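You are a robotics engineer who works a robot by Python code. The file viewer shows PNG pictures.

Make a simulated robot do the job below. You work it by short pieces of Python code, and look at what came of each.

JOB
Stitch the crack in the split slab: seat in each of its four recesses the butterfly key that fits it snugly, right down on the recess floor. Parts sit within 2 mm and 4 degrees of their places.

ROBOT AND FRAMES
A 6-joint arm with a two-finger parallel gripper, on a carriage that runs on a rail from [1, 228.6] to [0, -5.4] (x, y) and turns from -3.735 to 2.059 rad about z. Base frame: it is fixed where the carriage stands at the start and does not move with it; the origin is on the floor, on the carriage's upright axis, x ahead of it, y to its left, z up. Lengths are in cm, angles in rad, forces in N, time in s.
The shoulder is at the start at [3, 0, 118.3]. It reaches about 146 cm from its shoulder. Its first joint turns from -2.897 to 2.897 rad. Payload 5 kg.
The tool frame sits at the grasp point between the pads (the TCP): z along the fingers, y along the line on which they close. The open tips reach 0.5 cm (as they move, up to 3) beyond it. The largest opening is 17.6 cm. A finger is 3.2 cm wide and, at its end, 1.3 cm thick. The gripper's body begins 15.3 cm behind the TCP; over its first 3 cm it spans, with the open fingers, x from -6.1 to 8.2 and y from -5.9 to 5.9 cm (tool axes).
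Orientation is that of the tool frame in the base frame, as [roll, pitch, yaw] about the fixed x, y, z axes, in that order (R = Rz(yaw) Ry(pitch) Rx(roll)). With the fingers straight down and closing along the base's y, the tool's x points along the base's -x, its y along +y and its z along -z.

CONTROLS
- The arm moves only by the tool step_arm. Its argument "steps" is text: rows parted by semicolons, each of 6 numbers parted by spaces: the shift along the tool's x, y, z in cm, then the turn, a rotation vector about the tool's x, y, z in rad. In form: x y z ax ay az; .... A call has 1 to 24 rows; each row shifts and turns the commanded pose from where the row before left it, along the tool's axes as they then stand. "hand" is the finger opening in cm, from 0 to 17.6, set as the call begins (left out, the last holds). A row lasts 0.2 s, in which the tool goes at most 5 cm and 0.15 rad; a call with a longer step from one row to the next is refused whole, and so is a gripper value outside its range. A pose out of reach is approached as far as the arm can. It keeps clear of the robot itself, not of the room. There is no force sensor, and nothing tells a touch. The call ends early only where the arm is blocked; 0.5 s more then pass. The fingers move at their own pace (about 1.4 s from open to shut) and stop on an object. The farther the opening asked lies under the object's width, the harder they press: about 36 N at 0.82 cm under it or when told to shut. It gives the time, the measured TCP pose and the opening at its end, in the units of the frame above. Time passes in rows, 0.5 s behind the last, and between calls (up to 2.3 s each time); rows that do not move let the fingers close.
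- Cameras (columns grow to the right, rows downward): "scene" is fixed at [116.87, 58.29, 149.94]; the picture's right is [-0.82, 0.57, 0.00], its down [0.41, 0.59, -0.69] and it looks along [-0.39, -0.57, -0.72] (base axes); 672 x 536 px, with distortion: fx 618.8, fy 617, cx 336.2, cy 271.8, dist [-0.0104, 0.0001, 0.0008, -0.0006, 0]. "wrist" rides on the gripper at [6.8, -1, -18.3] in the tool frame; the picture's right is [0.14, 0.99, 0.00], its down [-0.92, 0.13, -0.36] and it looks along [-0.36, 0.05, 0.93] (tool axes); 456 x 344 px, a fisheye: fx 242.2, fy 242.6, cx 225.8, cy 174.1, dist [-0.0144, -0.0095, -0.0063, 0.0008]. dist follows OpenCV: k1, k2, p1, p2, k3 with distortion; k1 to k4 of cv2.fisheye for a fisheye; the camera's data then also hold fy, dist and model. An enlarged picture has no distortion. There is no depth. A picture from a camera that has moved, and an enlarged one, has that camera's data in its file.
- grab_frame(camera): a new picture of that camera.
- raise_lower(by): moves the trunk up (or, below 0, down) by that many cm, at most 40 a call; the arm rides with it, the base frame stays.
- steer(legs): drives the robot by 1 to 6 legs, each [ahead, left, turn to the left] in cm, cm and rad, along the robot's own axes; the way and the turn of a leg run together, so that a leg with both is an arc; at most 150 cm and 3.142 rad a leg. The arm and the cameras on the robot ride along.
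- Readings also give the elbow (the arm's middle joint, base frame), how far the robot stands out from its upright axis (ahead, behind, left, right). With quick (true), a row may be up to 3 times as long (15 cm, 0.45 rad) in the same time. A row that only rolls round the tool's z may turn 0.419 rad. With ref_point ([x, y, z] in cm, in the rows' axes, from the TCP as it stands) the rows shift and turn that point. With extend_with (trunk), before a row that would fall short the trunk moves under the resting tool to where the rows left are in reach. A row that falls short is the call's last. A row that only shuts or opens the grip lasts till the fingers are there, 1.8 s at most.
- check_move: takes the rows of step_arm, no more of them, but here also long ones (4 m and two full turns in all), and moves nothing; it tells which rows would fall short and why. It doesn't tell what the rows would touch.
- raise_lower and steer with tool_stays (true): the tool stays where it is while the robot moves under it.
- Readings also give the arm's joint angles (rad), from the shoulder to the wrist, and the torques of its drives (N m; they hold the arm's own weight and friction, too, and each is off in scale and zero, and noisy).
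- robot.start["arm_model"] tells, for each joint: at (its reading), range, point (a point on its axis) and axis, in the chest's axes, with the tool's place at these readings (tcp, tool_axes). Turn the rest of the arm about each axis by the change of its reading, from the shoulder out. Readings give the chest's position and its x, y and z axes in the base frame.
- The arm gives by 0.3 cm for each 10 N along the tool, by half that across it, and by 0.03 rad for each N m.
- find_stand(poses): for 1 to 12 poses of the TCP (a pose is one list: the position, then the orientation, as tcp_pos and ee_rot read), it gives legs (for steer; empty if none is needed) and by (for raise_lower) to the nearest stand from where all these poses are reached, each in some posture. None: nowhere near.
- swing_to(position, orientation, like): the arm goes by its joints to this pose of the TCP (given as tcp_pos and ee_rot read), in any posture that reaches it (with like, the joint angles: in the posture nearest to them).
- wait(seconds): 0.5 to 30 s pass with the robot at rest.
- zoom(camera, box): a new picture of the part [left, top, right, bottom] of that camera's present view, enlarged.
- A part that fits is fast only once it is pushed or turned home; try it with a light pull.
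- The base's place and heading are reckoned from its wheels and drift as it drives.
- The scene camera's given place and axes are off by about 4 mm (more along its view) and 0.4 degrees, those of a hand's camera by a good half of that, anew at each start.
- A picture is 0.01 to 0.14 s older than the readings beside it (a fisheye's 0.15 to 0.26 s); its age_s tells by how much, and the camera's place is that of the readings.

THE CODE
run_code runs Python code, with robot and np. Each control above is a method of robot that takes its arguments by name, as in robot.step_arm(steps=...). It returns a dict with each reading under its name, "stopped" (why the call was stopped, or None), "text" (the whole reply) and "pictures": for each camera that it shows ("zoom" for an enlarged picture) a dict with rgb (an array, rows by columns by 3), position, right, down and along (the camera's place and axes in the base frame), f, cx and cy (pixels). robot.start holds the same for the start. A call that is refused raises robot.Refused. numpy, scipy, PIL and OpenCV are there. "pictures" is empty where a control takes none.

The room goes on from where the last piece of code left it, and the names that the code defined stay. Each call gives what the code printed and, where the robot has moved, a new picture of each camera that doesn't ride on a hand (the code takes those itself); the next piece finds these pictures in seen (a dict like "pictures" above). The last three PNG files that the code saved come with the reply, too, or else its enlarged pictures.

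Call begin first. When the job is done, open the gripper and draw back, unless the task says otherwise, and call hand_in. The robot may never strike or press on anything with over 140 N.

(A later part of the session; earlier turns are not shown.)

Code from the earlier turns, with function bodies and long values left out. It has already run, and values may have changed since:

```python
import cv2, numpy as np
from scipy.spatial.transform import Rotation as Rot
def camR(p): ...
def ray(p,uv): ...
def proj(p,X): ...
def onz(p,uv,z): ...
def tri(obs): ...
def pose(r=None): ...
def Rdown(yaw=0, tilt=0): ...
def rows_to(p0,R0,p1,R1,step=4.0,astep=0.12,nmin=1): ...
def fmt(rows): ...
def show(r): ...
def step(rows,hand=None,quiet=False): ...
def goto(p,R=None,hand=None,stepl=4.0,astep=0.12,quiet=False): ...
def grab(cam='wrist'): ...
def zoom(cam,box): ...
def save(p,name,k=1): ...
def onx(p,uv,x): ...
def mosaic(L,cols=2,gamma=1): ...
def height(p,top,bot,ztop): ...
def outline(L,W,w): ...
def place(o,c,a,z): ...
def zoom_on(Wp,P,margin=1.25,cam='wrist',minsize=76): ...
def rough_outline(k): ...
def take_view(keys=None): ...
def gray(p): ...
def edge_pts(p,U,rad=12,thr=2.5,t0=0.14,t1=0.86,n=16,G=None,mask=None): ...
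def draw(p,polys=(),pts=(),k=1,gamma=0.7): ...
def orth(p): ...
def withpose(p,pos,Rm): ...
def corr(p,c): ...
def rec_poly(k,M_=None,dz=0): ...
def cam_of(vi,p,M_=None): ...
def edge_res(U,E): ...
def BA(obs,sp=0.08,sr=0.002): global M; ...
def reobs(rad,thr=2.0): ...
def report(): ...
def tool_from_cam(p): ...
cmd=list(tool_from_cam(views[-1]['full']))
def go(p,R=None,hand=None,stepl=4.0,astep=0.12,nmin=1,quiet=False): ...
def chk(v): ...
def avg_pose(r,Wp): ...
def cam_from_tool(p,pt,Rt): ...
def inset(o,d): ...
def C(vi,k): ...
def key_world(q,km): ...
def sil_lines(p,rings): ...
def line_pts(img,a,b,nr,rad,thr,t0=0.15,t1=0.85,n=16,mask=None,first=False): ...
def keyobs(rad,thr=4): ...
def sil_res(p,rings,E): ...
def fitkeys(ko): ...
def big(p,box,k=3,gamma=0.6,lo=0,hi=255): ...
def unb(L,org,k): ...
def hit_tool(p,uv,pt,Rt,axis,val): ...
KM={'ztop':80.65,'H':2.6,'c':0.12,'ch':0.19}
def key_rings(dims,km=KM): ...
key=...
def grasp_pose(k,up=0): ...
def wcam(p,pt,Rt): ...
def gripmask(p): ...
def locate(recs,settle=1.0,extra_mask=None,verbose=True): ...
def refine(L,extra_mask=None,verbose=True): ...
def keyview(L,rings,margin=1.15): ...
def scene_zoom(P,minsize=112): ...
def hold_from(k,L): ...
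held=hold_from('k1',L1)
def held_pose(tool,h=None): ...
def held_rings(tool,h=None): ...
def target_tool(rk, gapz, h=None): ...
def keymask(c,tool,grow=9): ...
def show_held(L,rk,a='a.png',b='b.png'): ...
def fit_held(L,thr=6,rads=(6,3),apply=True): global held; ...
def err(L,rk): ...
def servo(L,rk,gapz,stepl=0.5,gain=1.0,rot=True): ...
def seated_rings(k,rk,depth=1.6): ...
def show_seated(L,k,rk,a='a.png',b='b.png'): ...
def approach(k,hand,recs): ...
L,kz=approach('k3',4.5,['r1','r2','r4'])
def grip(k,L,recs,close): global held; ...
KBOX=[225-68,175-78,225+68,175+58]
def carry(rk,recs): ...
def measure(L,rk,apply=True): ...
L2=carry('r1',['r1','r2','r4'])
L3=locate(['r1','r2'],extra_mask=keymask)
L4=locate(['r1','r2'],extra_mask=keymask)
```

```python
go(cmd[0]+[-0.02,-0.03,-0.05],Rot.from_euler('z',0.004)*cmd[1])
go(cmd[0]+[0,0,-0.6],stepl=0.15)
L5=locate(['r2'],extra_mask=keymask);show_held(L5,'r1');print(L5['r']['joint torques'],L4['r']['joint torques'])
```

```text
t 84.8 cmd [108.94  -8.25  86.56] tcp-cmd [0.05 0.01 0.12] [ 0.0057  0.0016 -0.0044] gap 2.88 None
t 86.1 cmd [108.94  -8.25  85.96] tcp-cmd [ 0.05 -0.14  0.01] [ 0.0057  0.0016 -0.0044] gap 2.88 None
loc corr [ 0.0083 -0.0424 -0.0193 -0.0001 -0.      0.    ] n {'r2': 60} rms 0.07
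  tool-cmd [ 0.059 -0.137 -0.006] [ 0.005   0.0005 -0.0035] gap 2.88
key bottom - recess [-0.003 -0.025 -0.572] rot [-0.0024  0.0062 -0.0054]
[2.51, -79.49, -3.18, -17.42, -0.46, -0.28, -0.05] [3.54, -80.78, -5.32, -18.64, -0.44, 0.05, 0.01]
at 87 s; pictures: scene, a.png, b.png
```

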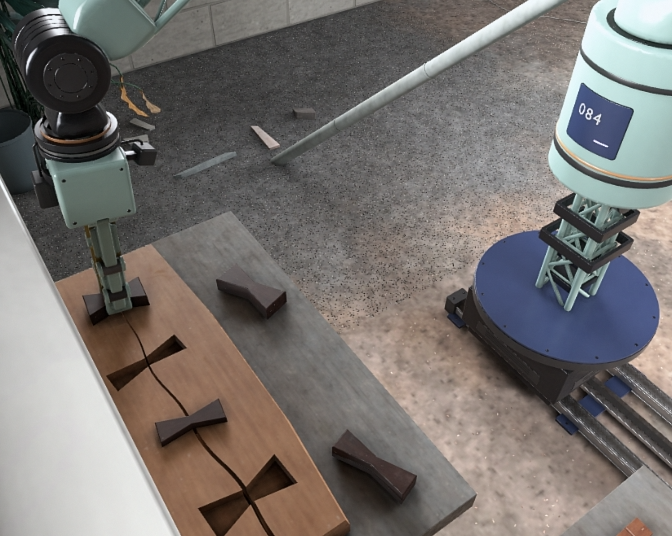

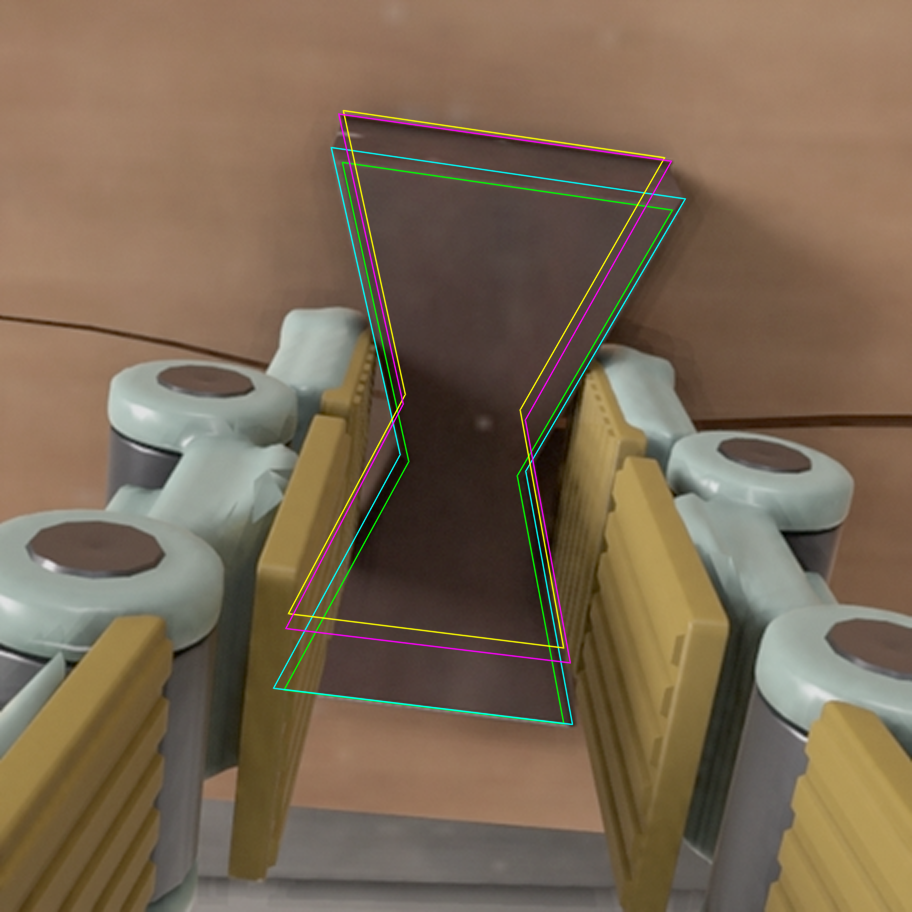

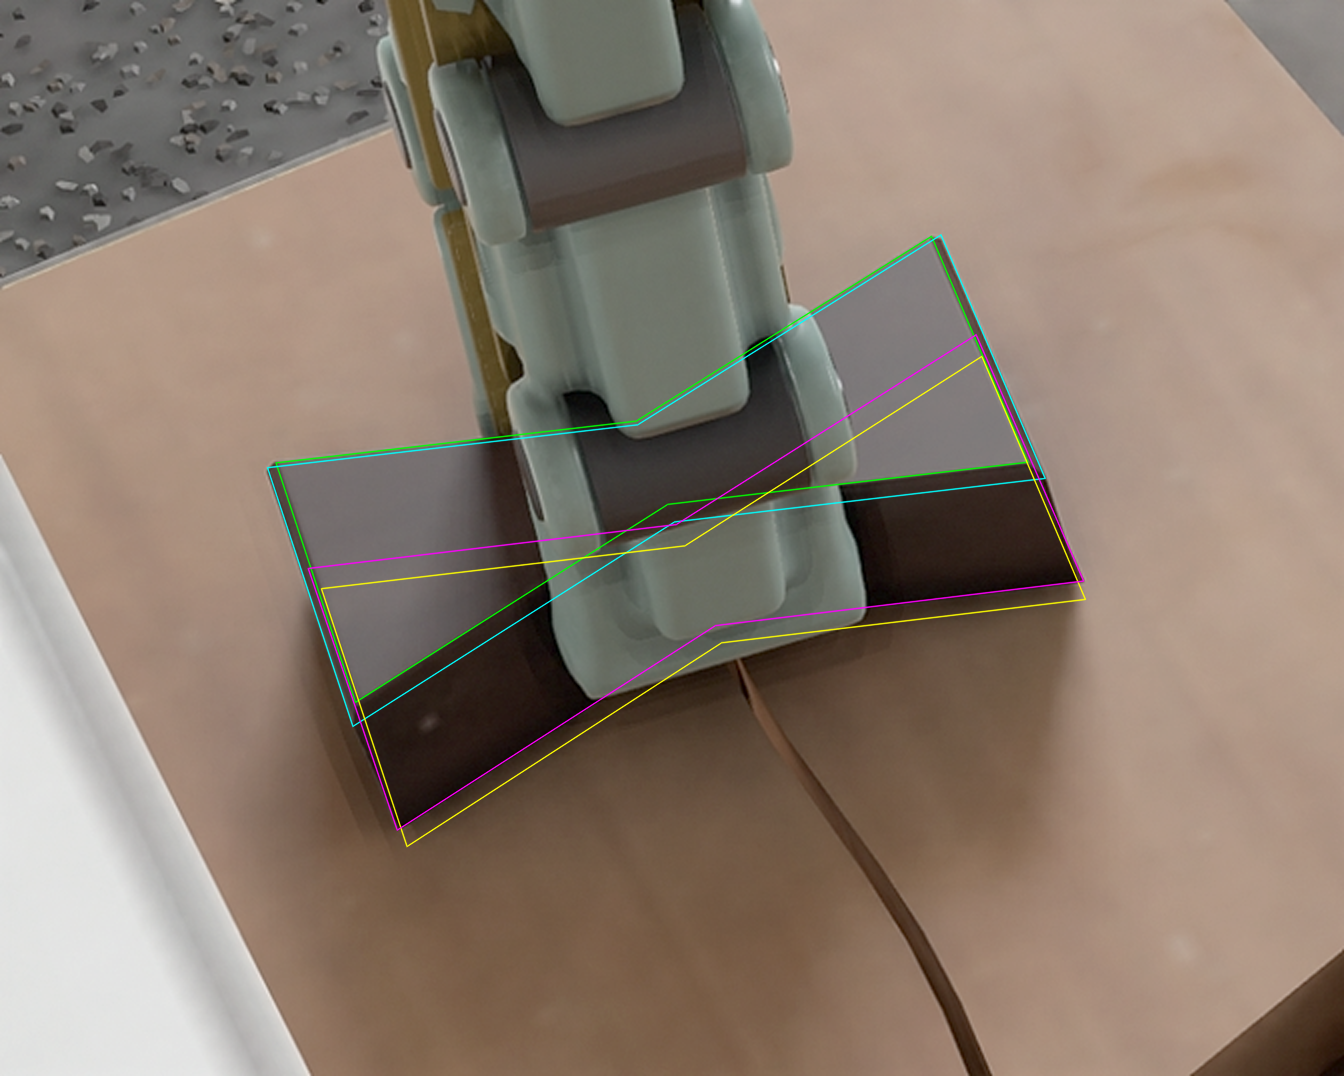

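```python
def finish(k,rk,L,recs,hand):
    dz=85.23-L['tool'][0][2];print('dz',dz)
    go(cmd[0]+[0,0,dz],stepl=0.15)
    L6=locate(recs,extra_mask=keymask);err(L6,rk);print(L6['r']['joint torques'])
    step([np.zeros(6)],hand=hand)
    go(cmd[0]+[0,0,3.0],stepl=1)
    L7=locate(recs);show_seated(L7,k,rk);return L7
L7=finish('k3','r1',L5,['r2'],4.4)
```

```text
dz -0.7264871489595208
t 88.2 cmd [108.94  -8.25  85.24] tcp-cmd [ 0.   -0.13 -0.06] [ 0.0059  0.0036 -0.0044] gap 2.88 None
loc corr [ 0.0085 -0.0307 -0.0081 -0.     -0.0001  0.0001] n {'r2': 58} rms 0.07
  tool-cmd [ 0.039 -0.134  0.046] [ 0.0049  0.001  -0.0039] gap 2.88
key bottom - recess [-0.025 -0.025 -1.246] rot [-0.0027  0.0067 -0.0058]
[1.8, -80.0, -3.81, -16.21, -0.36, -0.13, 0.04]
t 90.0 tcp [108.94, -8.32, 85.32] rot [3.133, 0.093, 3.038] gap 4.37 stopped None
t 91.0 cmd [108.94  -8.25  88.24] tcp-cmd [-0.07 -0.04  0.11] [ 0.0034 -0.0012  0.0004] gap 4.37 None
loc corr [-0.0057 -0.1152 -0.061  -0.0004  0.0001 -0.0002] n {'r2': 48} rms 0.07
  tool-cmd [-0.021 -0.106  0.031] [ 0.0053 -0.0004 -0.    ] gap 4.37
at 92 s; pictures: scene, a.png, b.png
```

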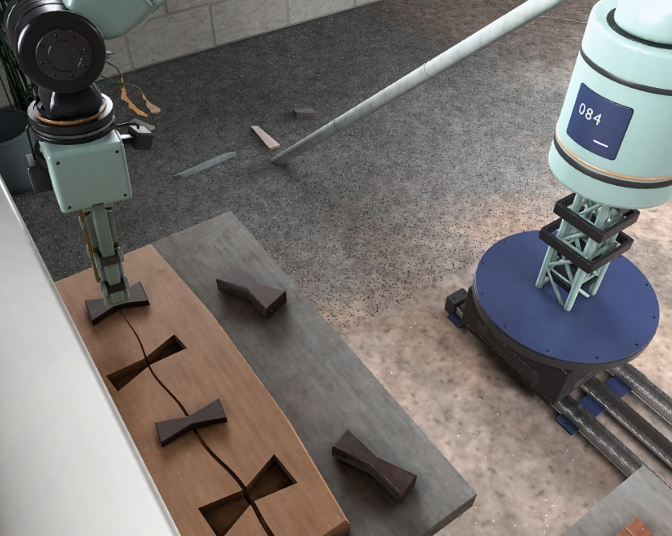

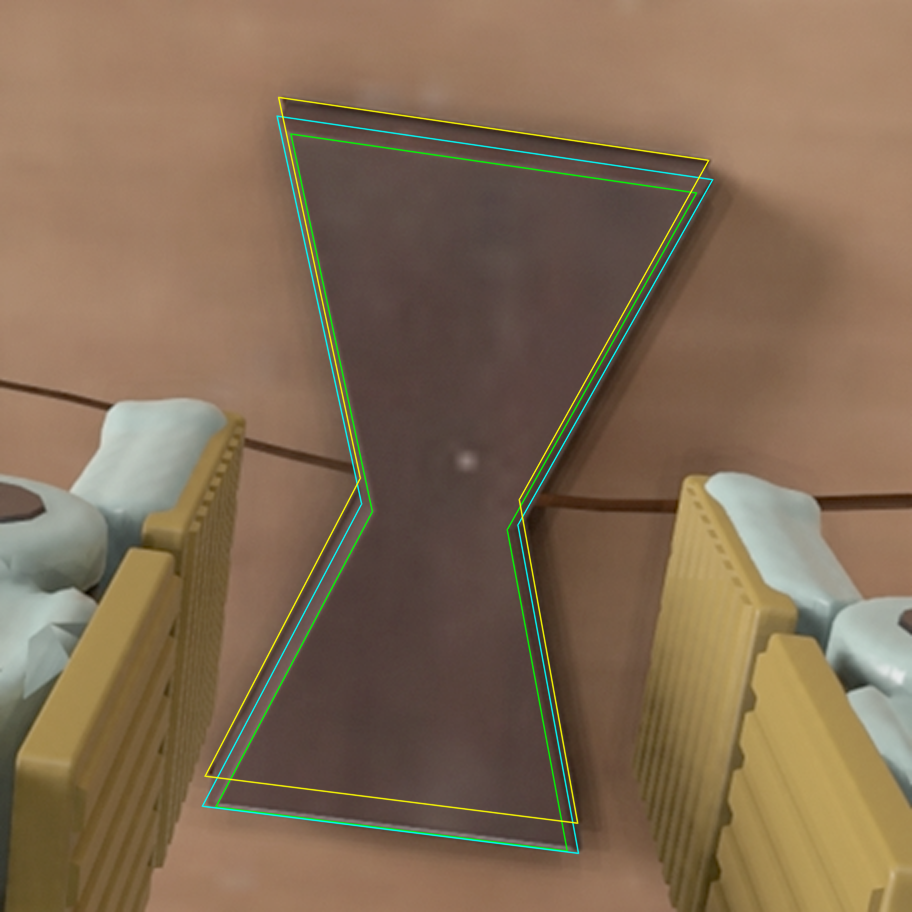

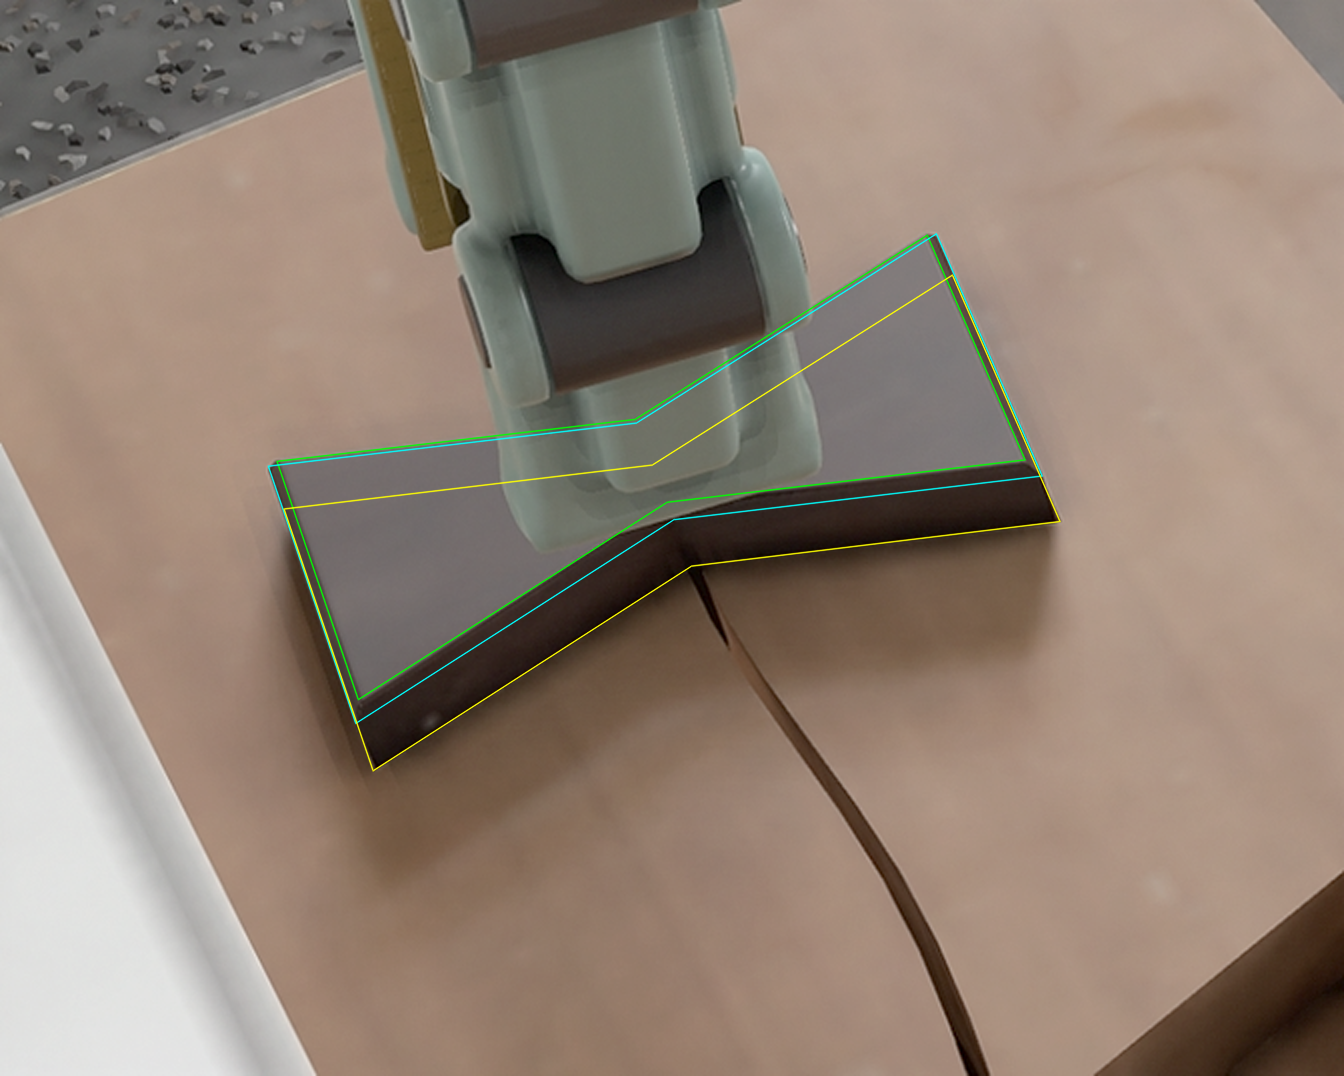

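```python
def zoom_on(Wp,P,margin=1.25,cam='wrist',minsize=76):
    U=proj(Wp,P); c=(U.max(0)+U.min(0))/2; h=max((U.max(0)-U.min(0)).max()*margin,minsize)/2
    H,Wd=Wp['rgb'].shape[:2]
    if c[0]<15 or c[1]<15 or c[0]>Wd-15 or c[1]>H-15: return None
    c=np.clip(c,h,[Wd-h,H-h])
    return zoom(cam,[c[0]-h,c[1]-h,c[0]+h,c[1]+h])
L,kz=approach('k2',4.3,['r2','r4'])
```

```text
t 93.4 cmd [98.   -8.25 91.  ] tcp-cmd [-0.08 -0.07  0.07] [ 0.0064 -0.0015 -0.0013] gap 4.37 None
t 95.9 cmd [90.63 -2.04 90.84] tcp-cmd [ 0.02 -0.29 -0.04] [ 0.0034 -0.0068 -0.0024] gap 4.37 None
t 97.4 cmd [90.63 -2.04 84.34] tcp-cmd [ 0.16 -0.03 -0.08] [ 0.0014  0.0021 -0.0002] gap 4.37 None
loc corr [-0.021   0.0022  0.0438  0.     -0.0003 -0.0002] n {'r2': 80} rms 0.13
  tool-cmd [ 0.138 -0.092  0.052] [ 0.0023 -0.0004 -0.0008] gap 4.37
at 98 s; pictures: scene, a.png, w.png
```

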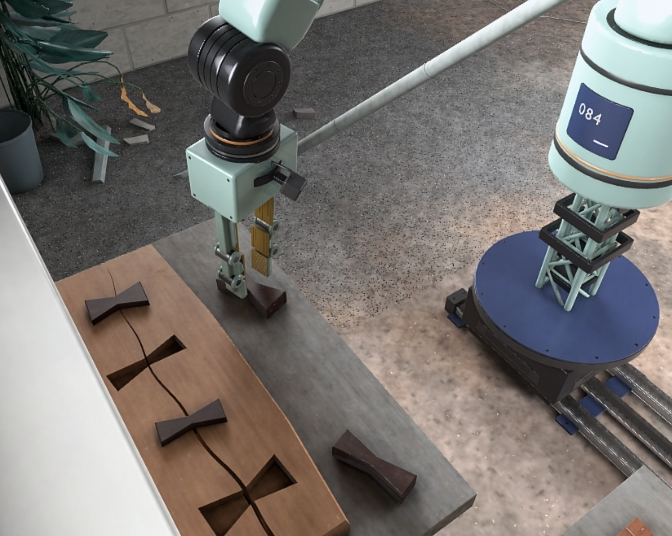

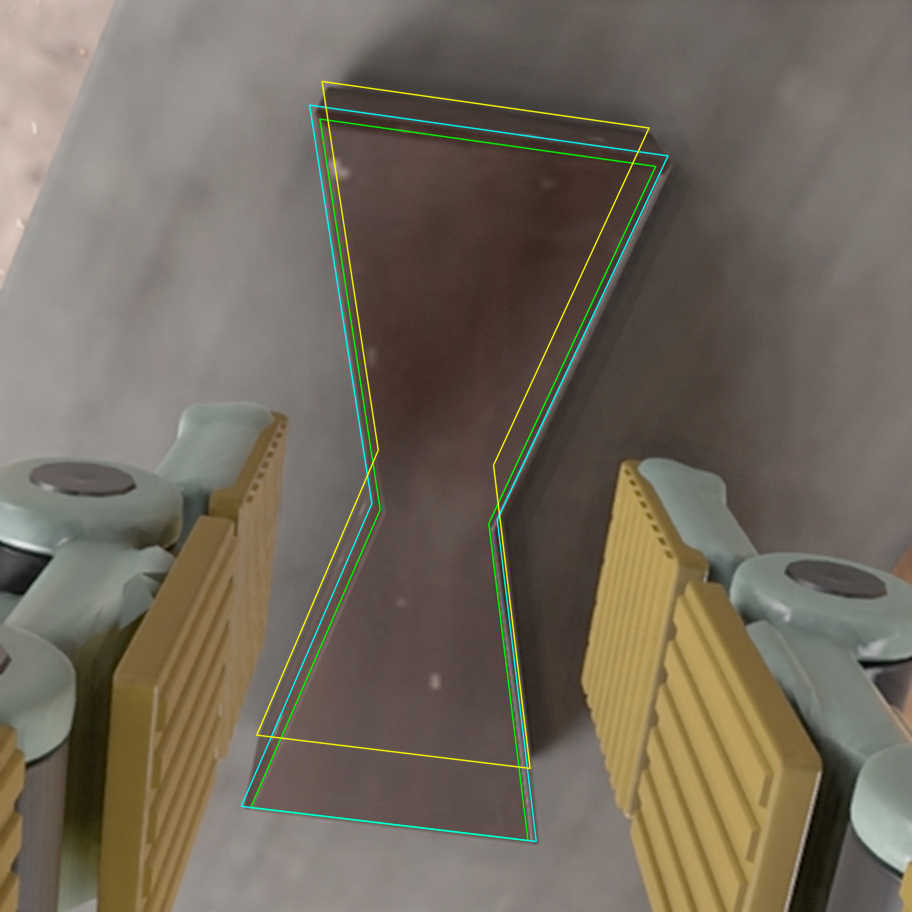

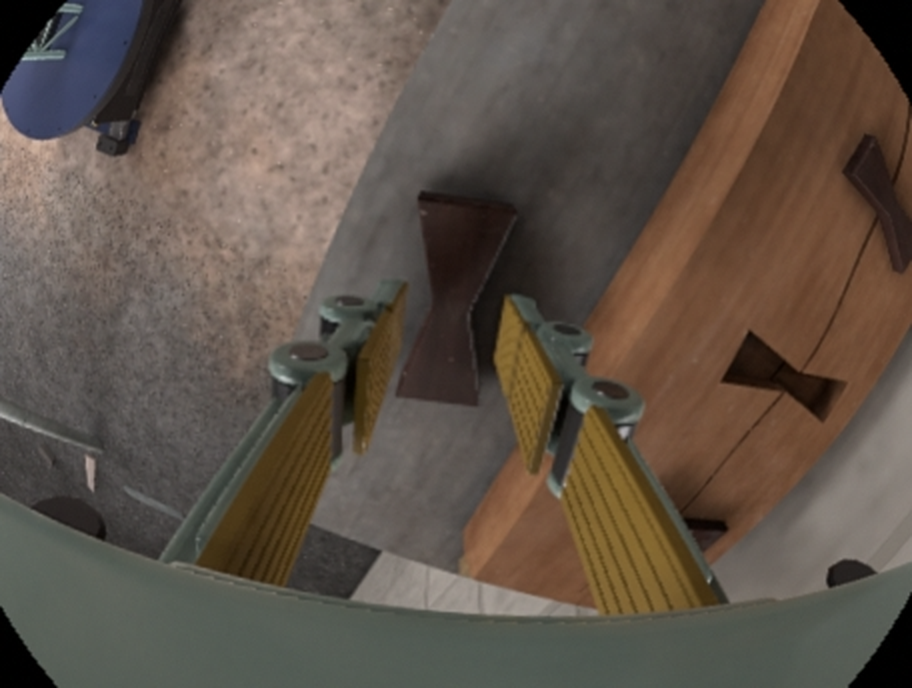

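```python
key['k2'][:2]+=[0.05,-0.025]
KBOX=[225-76,175-90,225+76,175+62]
L1=grip('k2',L,['r2'],1.3)
```

```text
t 99.2 cmd [90.54 -1.98 82.29] tcp-cmd [-0.03 -0.05  0.11] [ 0.0014  0.0021 -0.0002] gap 4.37 None
loc corr [ 0.0165 -0.0283  0.0424  0.     -0.0002 -0.0002] n {'r2': 80} rms 0.07
  tool-cmd [ 0.042 -0.14   0.124] [ 0.002  -0.0013 -0.0008] gap 4.37
t 101.0 tcp [90.51, -2.04, 82.45] rot [3.138, 0.087, 1.899] gap 2.7 stopped None
loc corr [ 0.0124 -0.0229  0.0357  0.     -0.0001  0.    ] n {'r2': 80} rms 0.07
  tool-cmd [ 0.039 -0.132  0.127] [ 0.0027 -0.0017 -0.0009] gap 2.7
[-0.0475  0.103   1.7769]
at 102 s; pictures: scene, a.png
```

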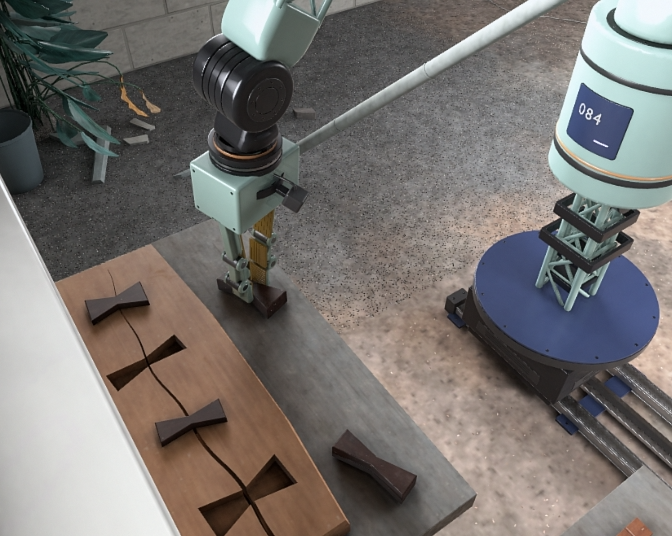

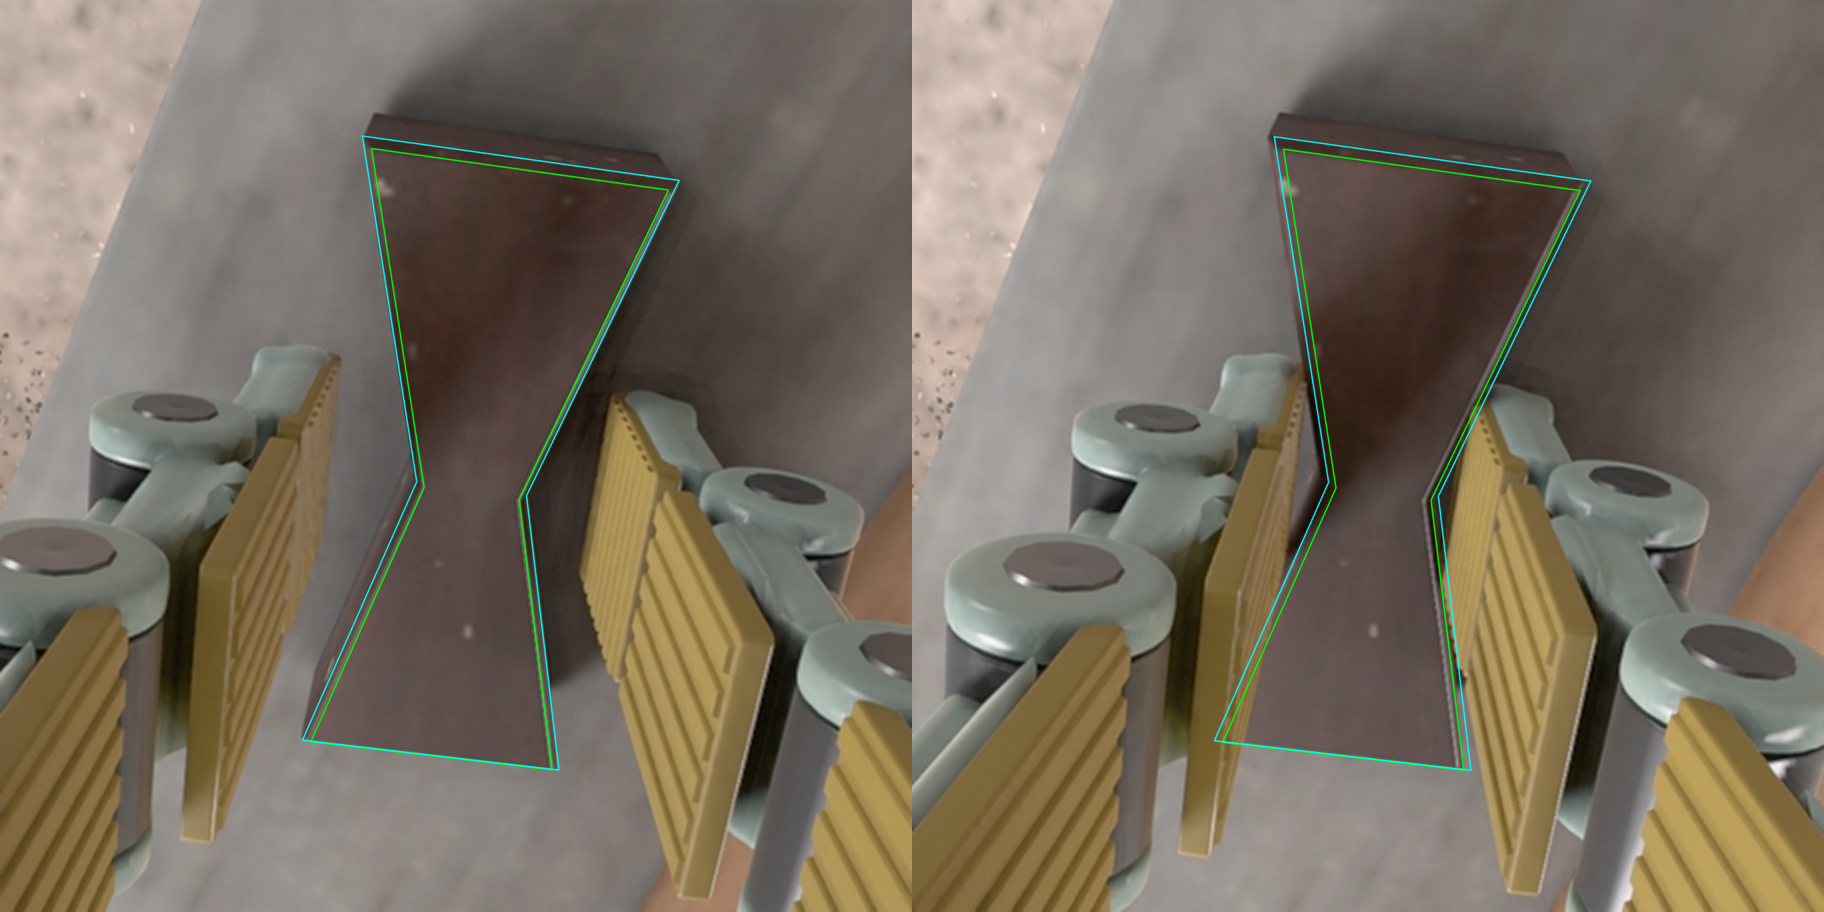

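```python
held['p'][1]=0.0
L2=carry('r4',['r2','r4']);measure(L2,'r4');save(L2['full'],'w.png',2)
```

```text
t 102.8 cmd [90.54 -1.98 83.79] tcp-cmd [-0.08 -0.21  0.01] [ 0.0034 -0.0005 -0.001 ] gap 2.7 None
t 103.8 cmd [90.54 -1.98 90.79] tcp-cmd [-0.01 -0.28  0.07] [ 0.0034 -0.0005 -0.001 ] gap 2.7 None
t 107.1 cmd [98.   27.66 91.1 ] tcp-cmd [ 0.03 -0.08  0.22] [ 0.0013 -0.0029  0.0031] gap 2.64 None
t 108.4 cmd [107.35  27.66  91.1 ] tcp-cmd [ 0.15 -0.14  0.13] [0.0047 0.0044 0.0015] gap 2.68 None
t 109.4 cmd [107.35  27.66  88.6 ] tcp-cmd [ 0.07 -0.12  0.11] [0.003  0.0012 0.0033] gap 2.67 None
loc corr [ 0.023  -0.0054  0.0648 -0.0006 -0.0002  0.0002] n {'r2': 96, 'r4': 16} rms 0.11
  tool-cmd [ 0.138 -0.043  0.202] [0.0027 0.0007 0.0028] gap 2.67
held corr [-0.0198 -0.0238  0.0711  0.0014  0.0051  0.0048]
   [(14, 0.2), (8, -3.1), (22, -0.2), (17, -0.2), (18, 0.2), None]
   [None, (15, 0.0), (6, -0.3), None, None, (16, -0.0)]
key bottom - recess [ 0.144 -0.068  2.133] rot [ 0.0018  0.0055 -0.0021]
at 110 s; pictures: scene, a.png, b.png, w.png
```

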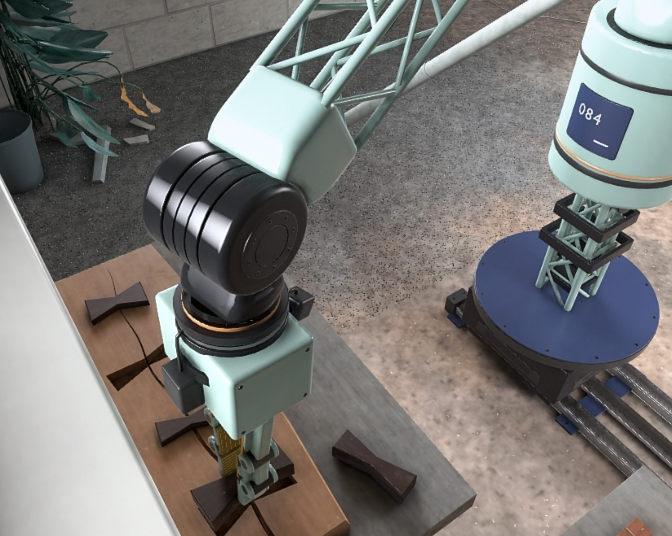

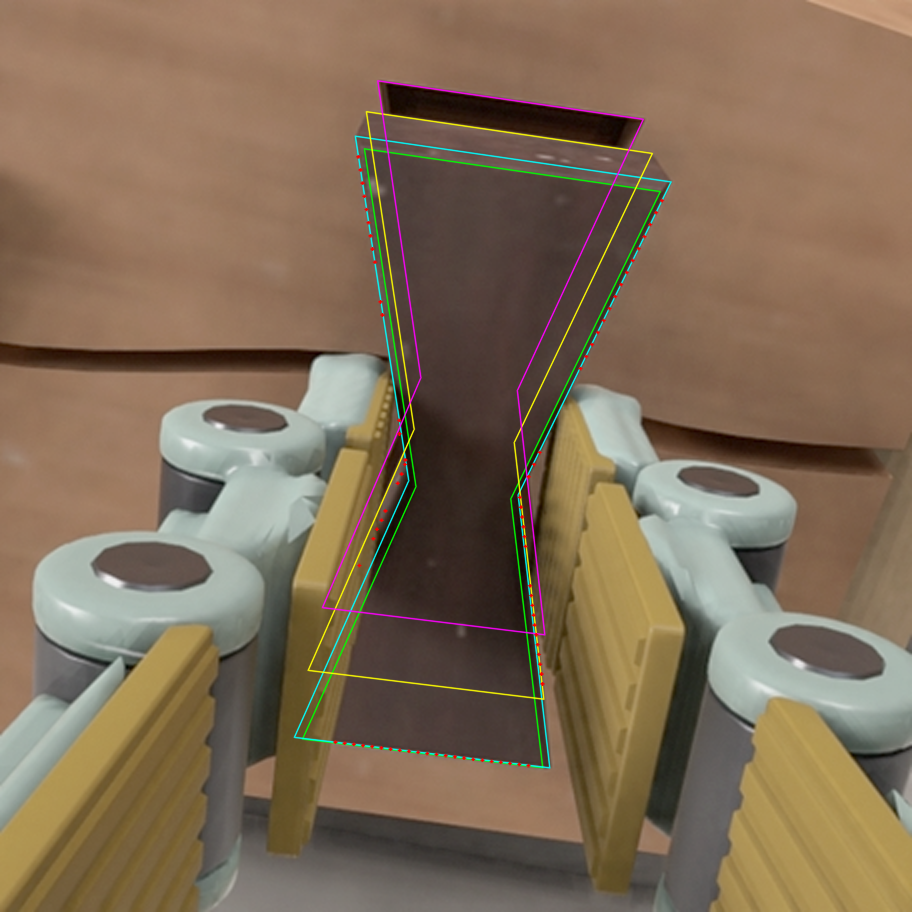

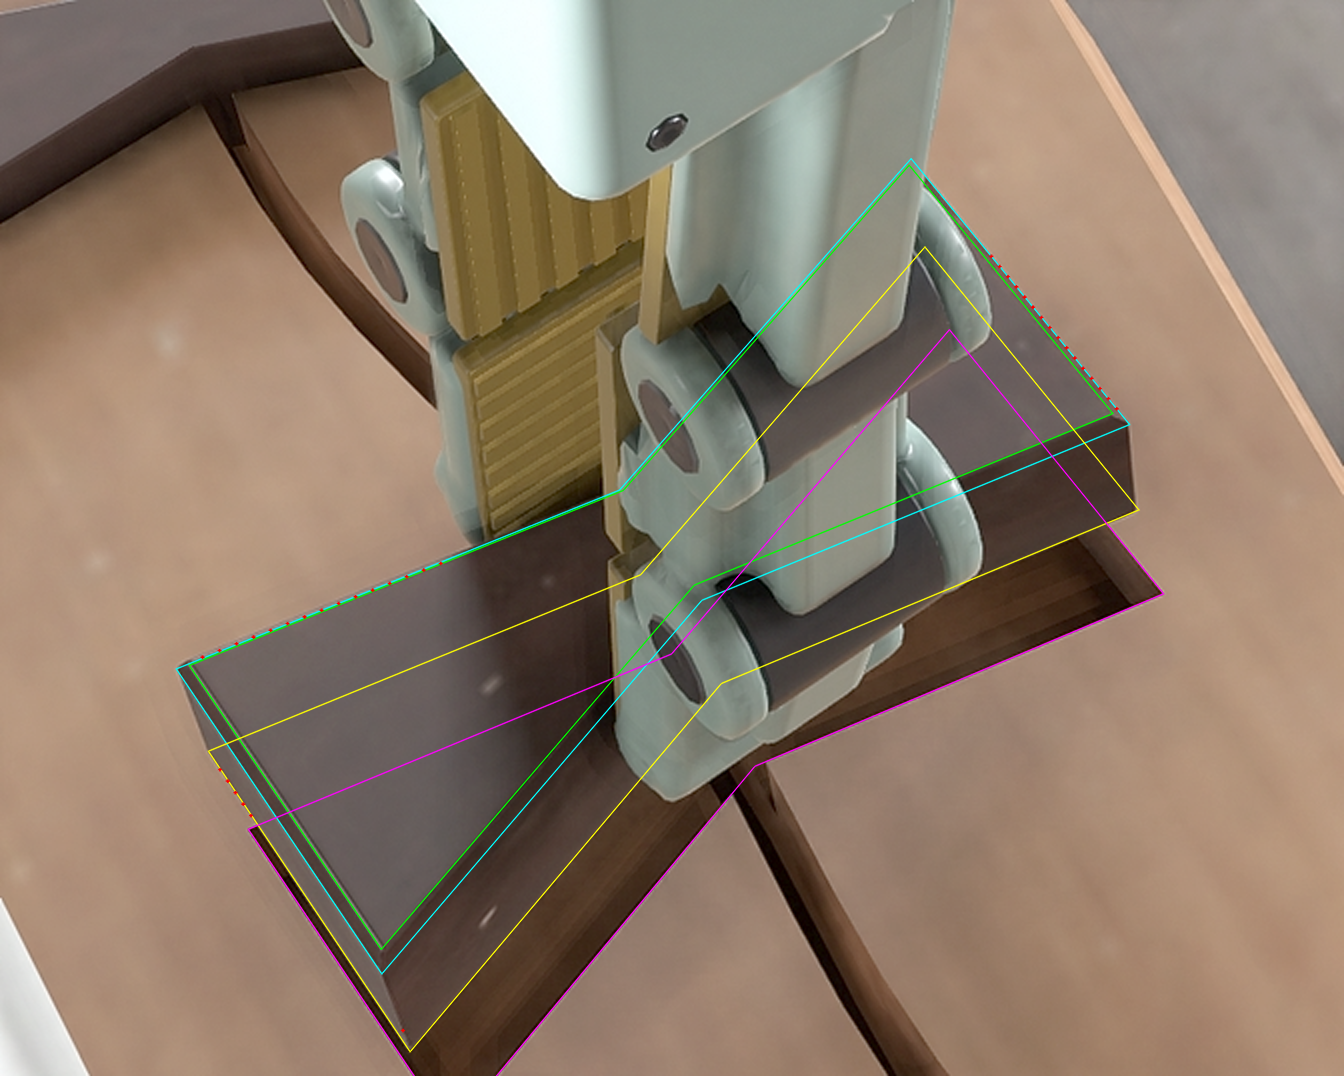

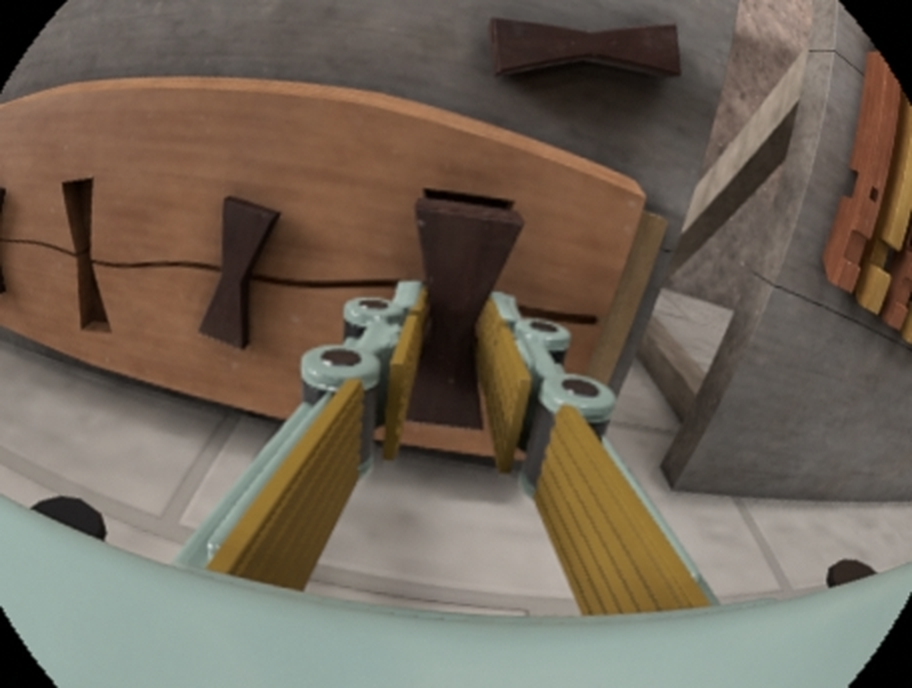

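```python
servo(L2,'r4',0.6,rot=True,gain=0.7)
L3=locate(['r2','r4'],extra_mask=keymask);measure(L3,'r4')
servo(L3,'r4',0.15,rot=False)
L4=locate(['r2','r4'],extra_mask=keymask);measure(L4,'r4',apply=False)
```

```text
t 111.5 cmd [107.18  27.72  87.07] tcp-cmd [ 0.09 -0.01  0.18] [0.0039 0.0052 0.0019] gap 2.67 None
loc corr [-0.0113 -0.0084 -0.0148 -0.0001  0.0002  0.0001] n {'r2': 93, 'r4': 0} rms 0.11
  tool-cmd [0.1   0.048 0.233] [0.0032 0.004  0.0015] gap 2.67
held corr [ 0.0041 -0.0114  0.028   0.0007 -0.001   0.0026]
   [(11, 0.1), (5, 2.8), (22, 0.0), (17, 0.0), (15, 0.2), (24, 3.2)]
   [None, (15, 0.0), None, None, None, (17, -0.2)]
key bottom - recess [-0.051  0.087  0.602] rot [ 0.0008  0.004  -0.0046]
t 113.2 cmd [107.23  27.64  86.61] tcp-cmd [-0.03 -0.16  0.21] [0.0001 0.0019 0.0005] gap 2.67 None
loc corr [ 0.0989  0.059   0.0136 -0.0001 -0.0002  0.0007] n {'r2': 95, 'r4': 0} rms 0.09
  tool-cmd [ 0.098 -0.035  0.192] [-0.0017 -0.0012  0.0014] gap 2.67
held corr [ 0.0199  0.011   0.0062  0.0024 -0.0042 -0.0006]
   [(11, -2.6), (5, 2.7), (22, 0.2), (13, -0.5), (8, -0.1), (24, 2.6)]
   [None, (15, -0.2), (21, 3.1), None, None, (15, 0.2)]
key bottom - recess [ 0.012 -0.105  0.11 ] rot [-0.0044 -0.0008 -0.0047]
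at 114 s; pictures: scene, a.png, b.png
```

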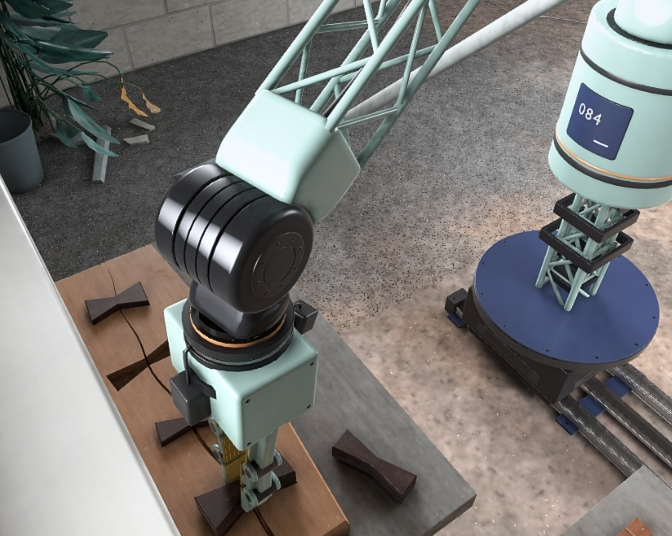

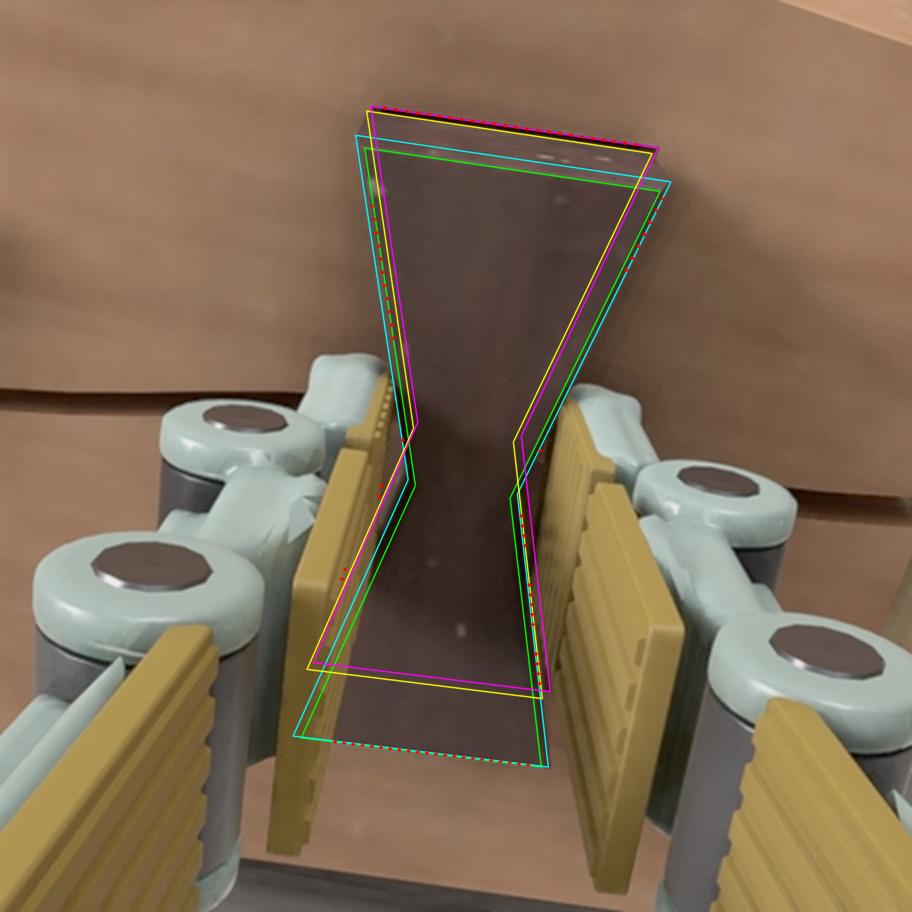

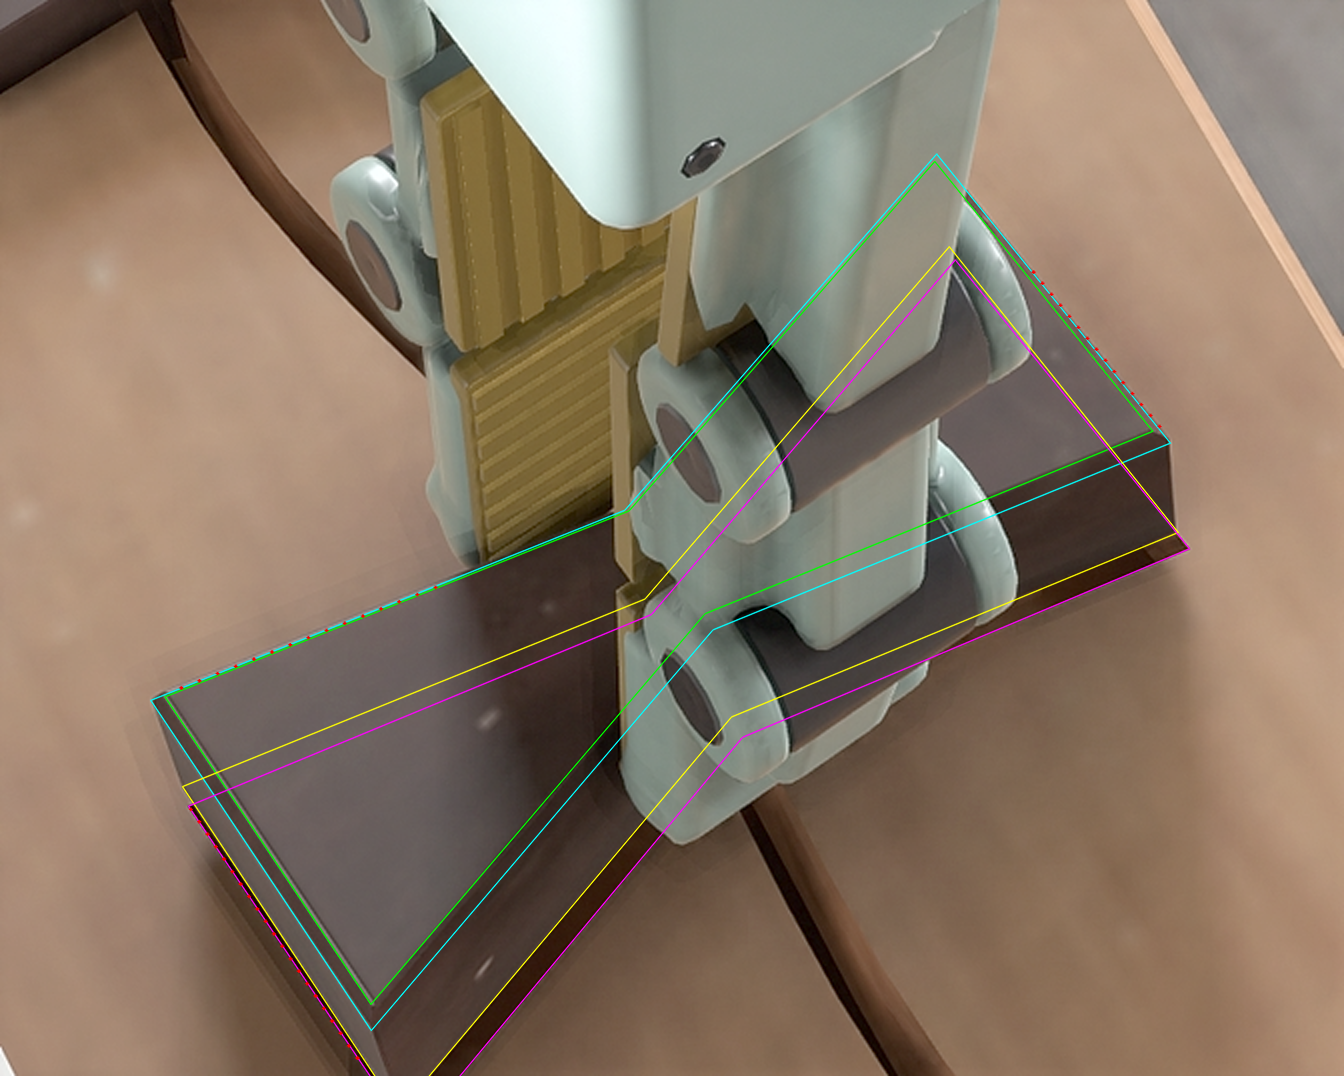

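```python
go(cmd[0]+[-0.01,0.065,0.0],Rot.from_euler('z',0.003)*cmd[1])
L4=locate(['r2','r4'],extra_mask=keymask);measure(L4,'r4',apply=False)
```

```text
t 114.4 cmd [107.22  27.7   86.61] tcp-cmd [-0.05 -0.22  0.18] [-0.0019 -0.0003 -0.0027] gap 2.67 None
loc corr [ 0.1014  0.0576  0.0145 -0.0001 -0.0002  0.0007] n {'r2': 96, 'r4': 0} rms 0.08
  tool-cmd [ 0.105 -0.096  0.193] [-0.0017 -0.0012 -0.0015] gap 2.67
held corr [ 0.0221  0.0152  0.0066  0.0019 -0.0054 -0.0004]
   [(10, -2.4), (8, -3.2), (22, 0.1), (14, -0.6), (7, -0.2), (24, 2.5)]
   [None, (15, -0.1), (21, 3.1), None, None, (14, 0.2)]
key bottom - recess [ 0.01  -0.102  0.111] rot [-0.0044 -0.0008 -0.0046]
at 115 s; pictures: scene, a.png, b.png
```

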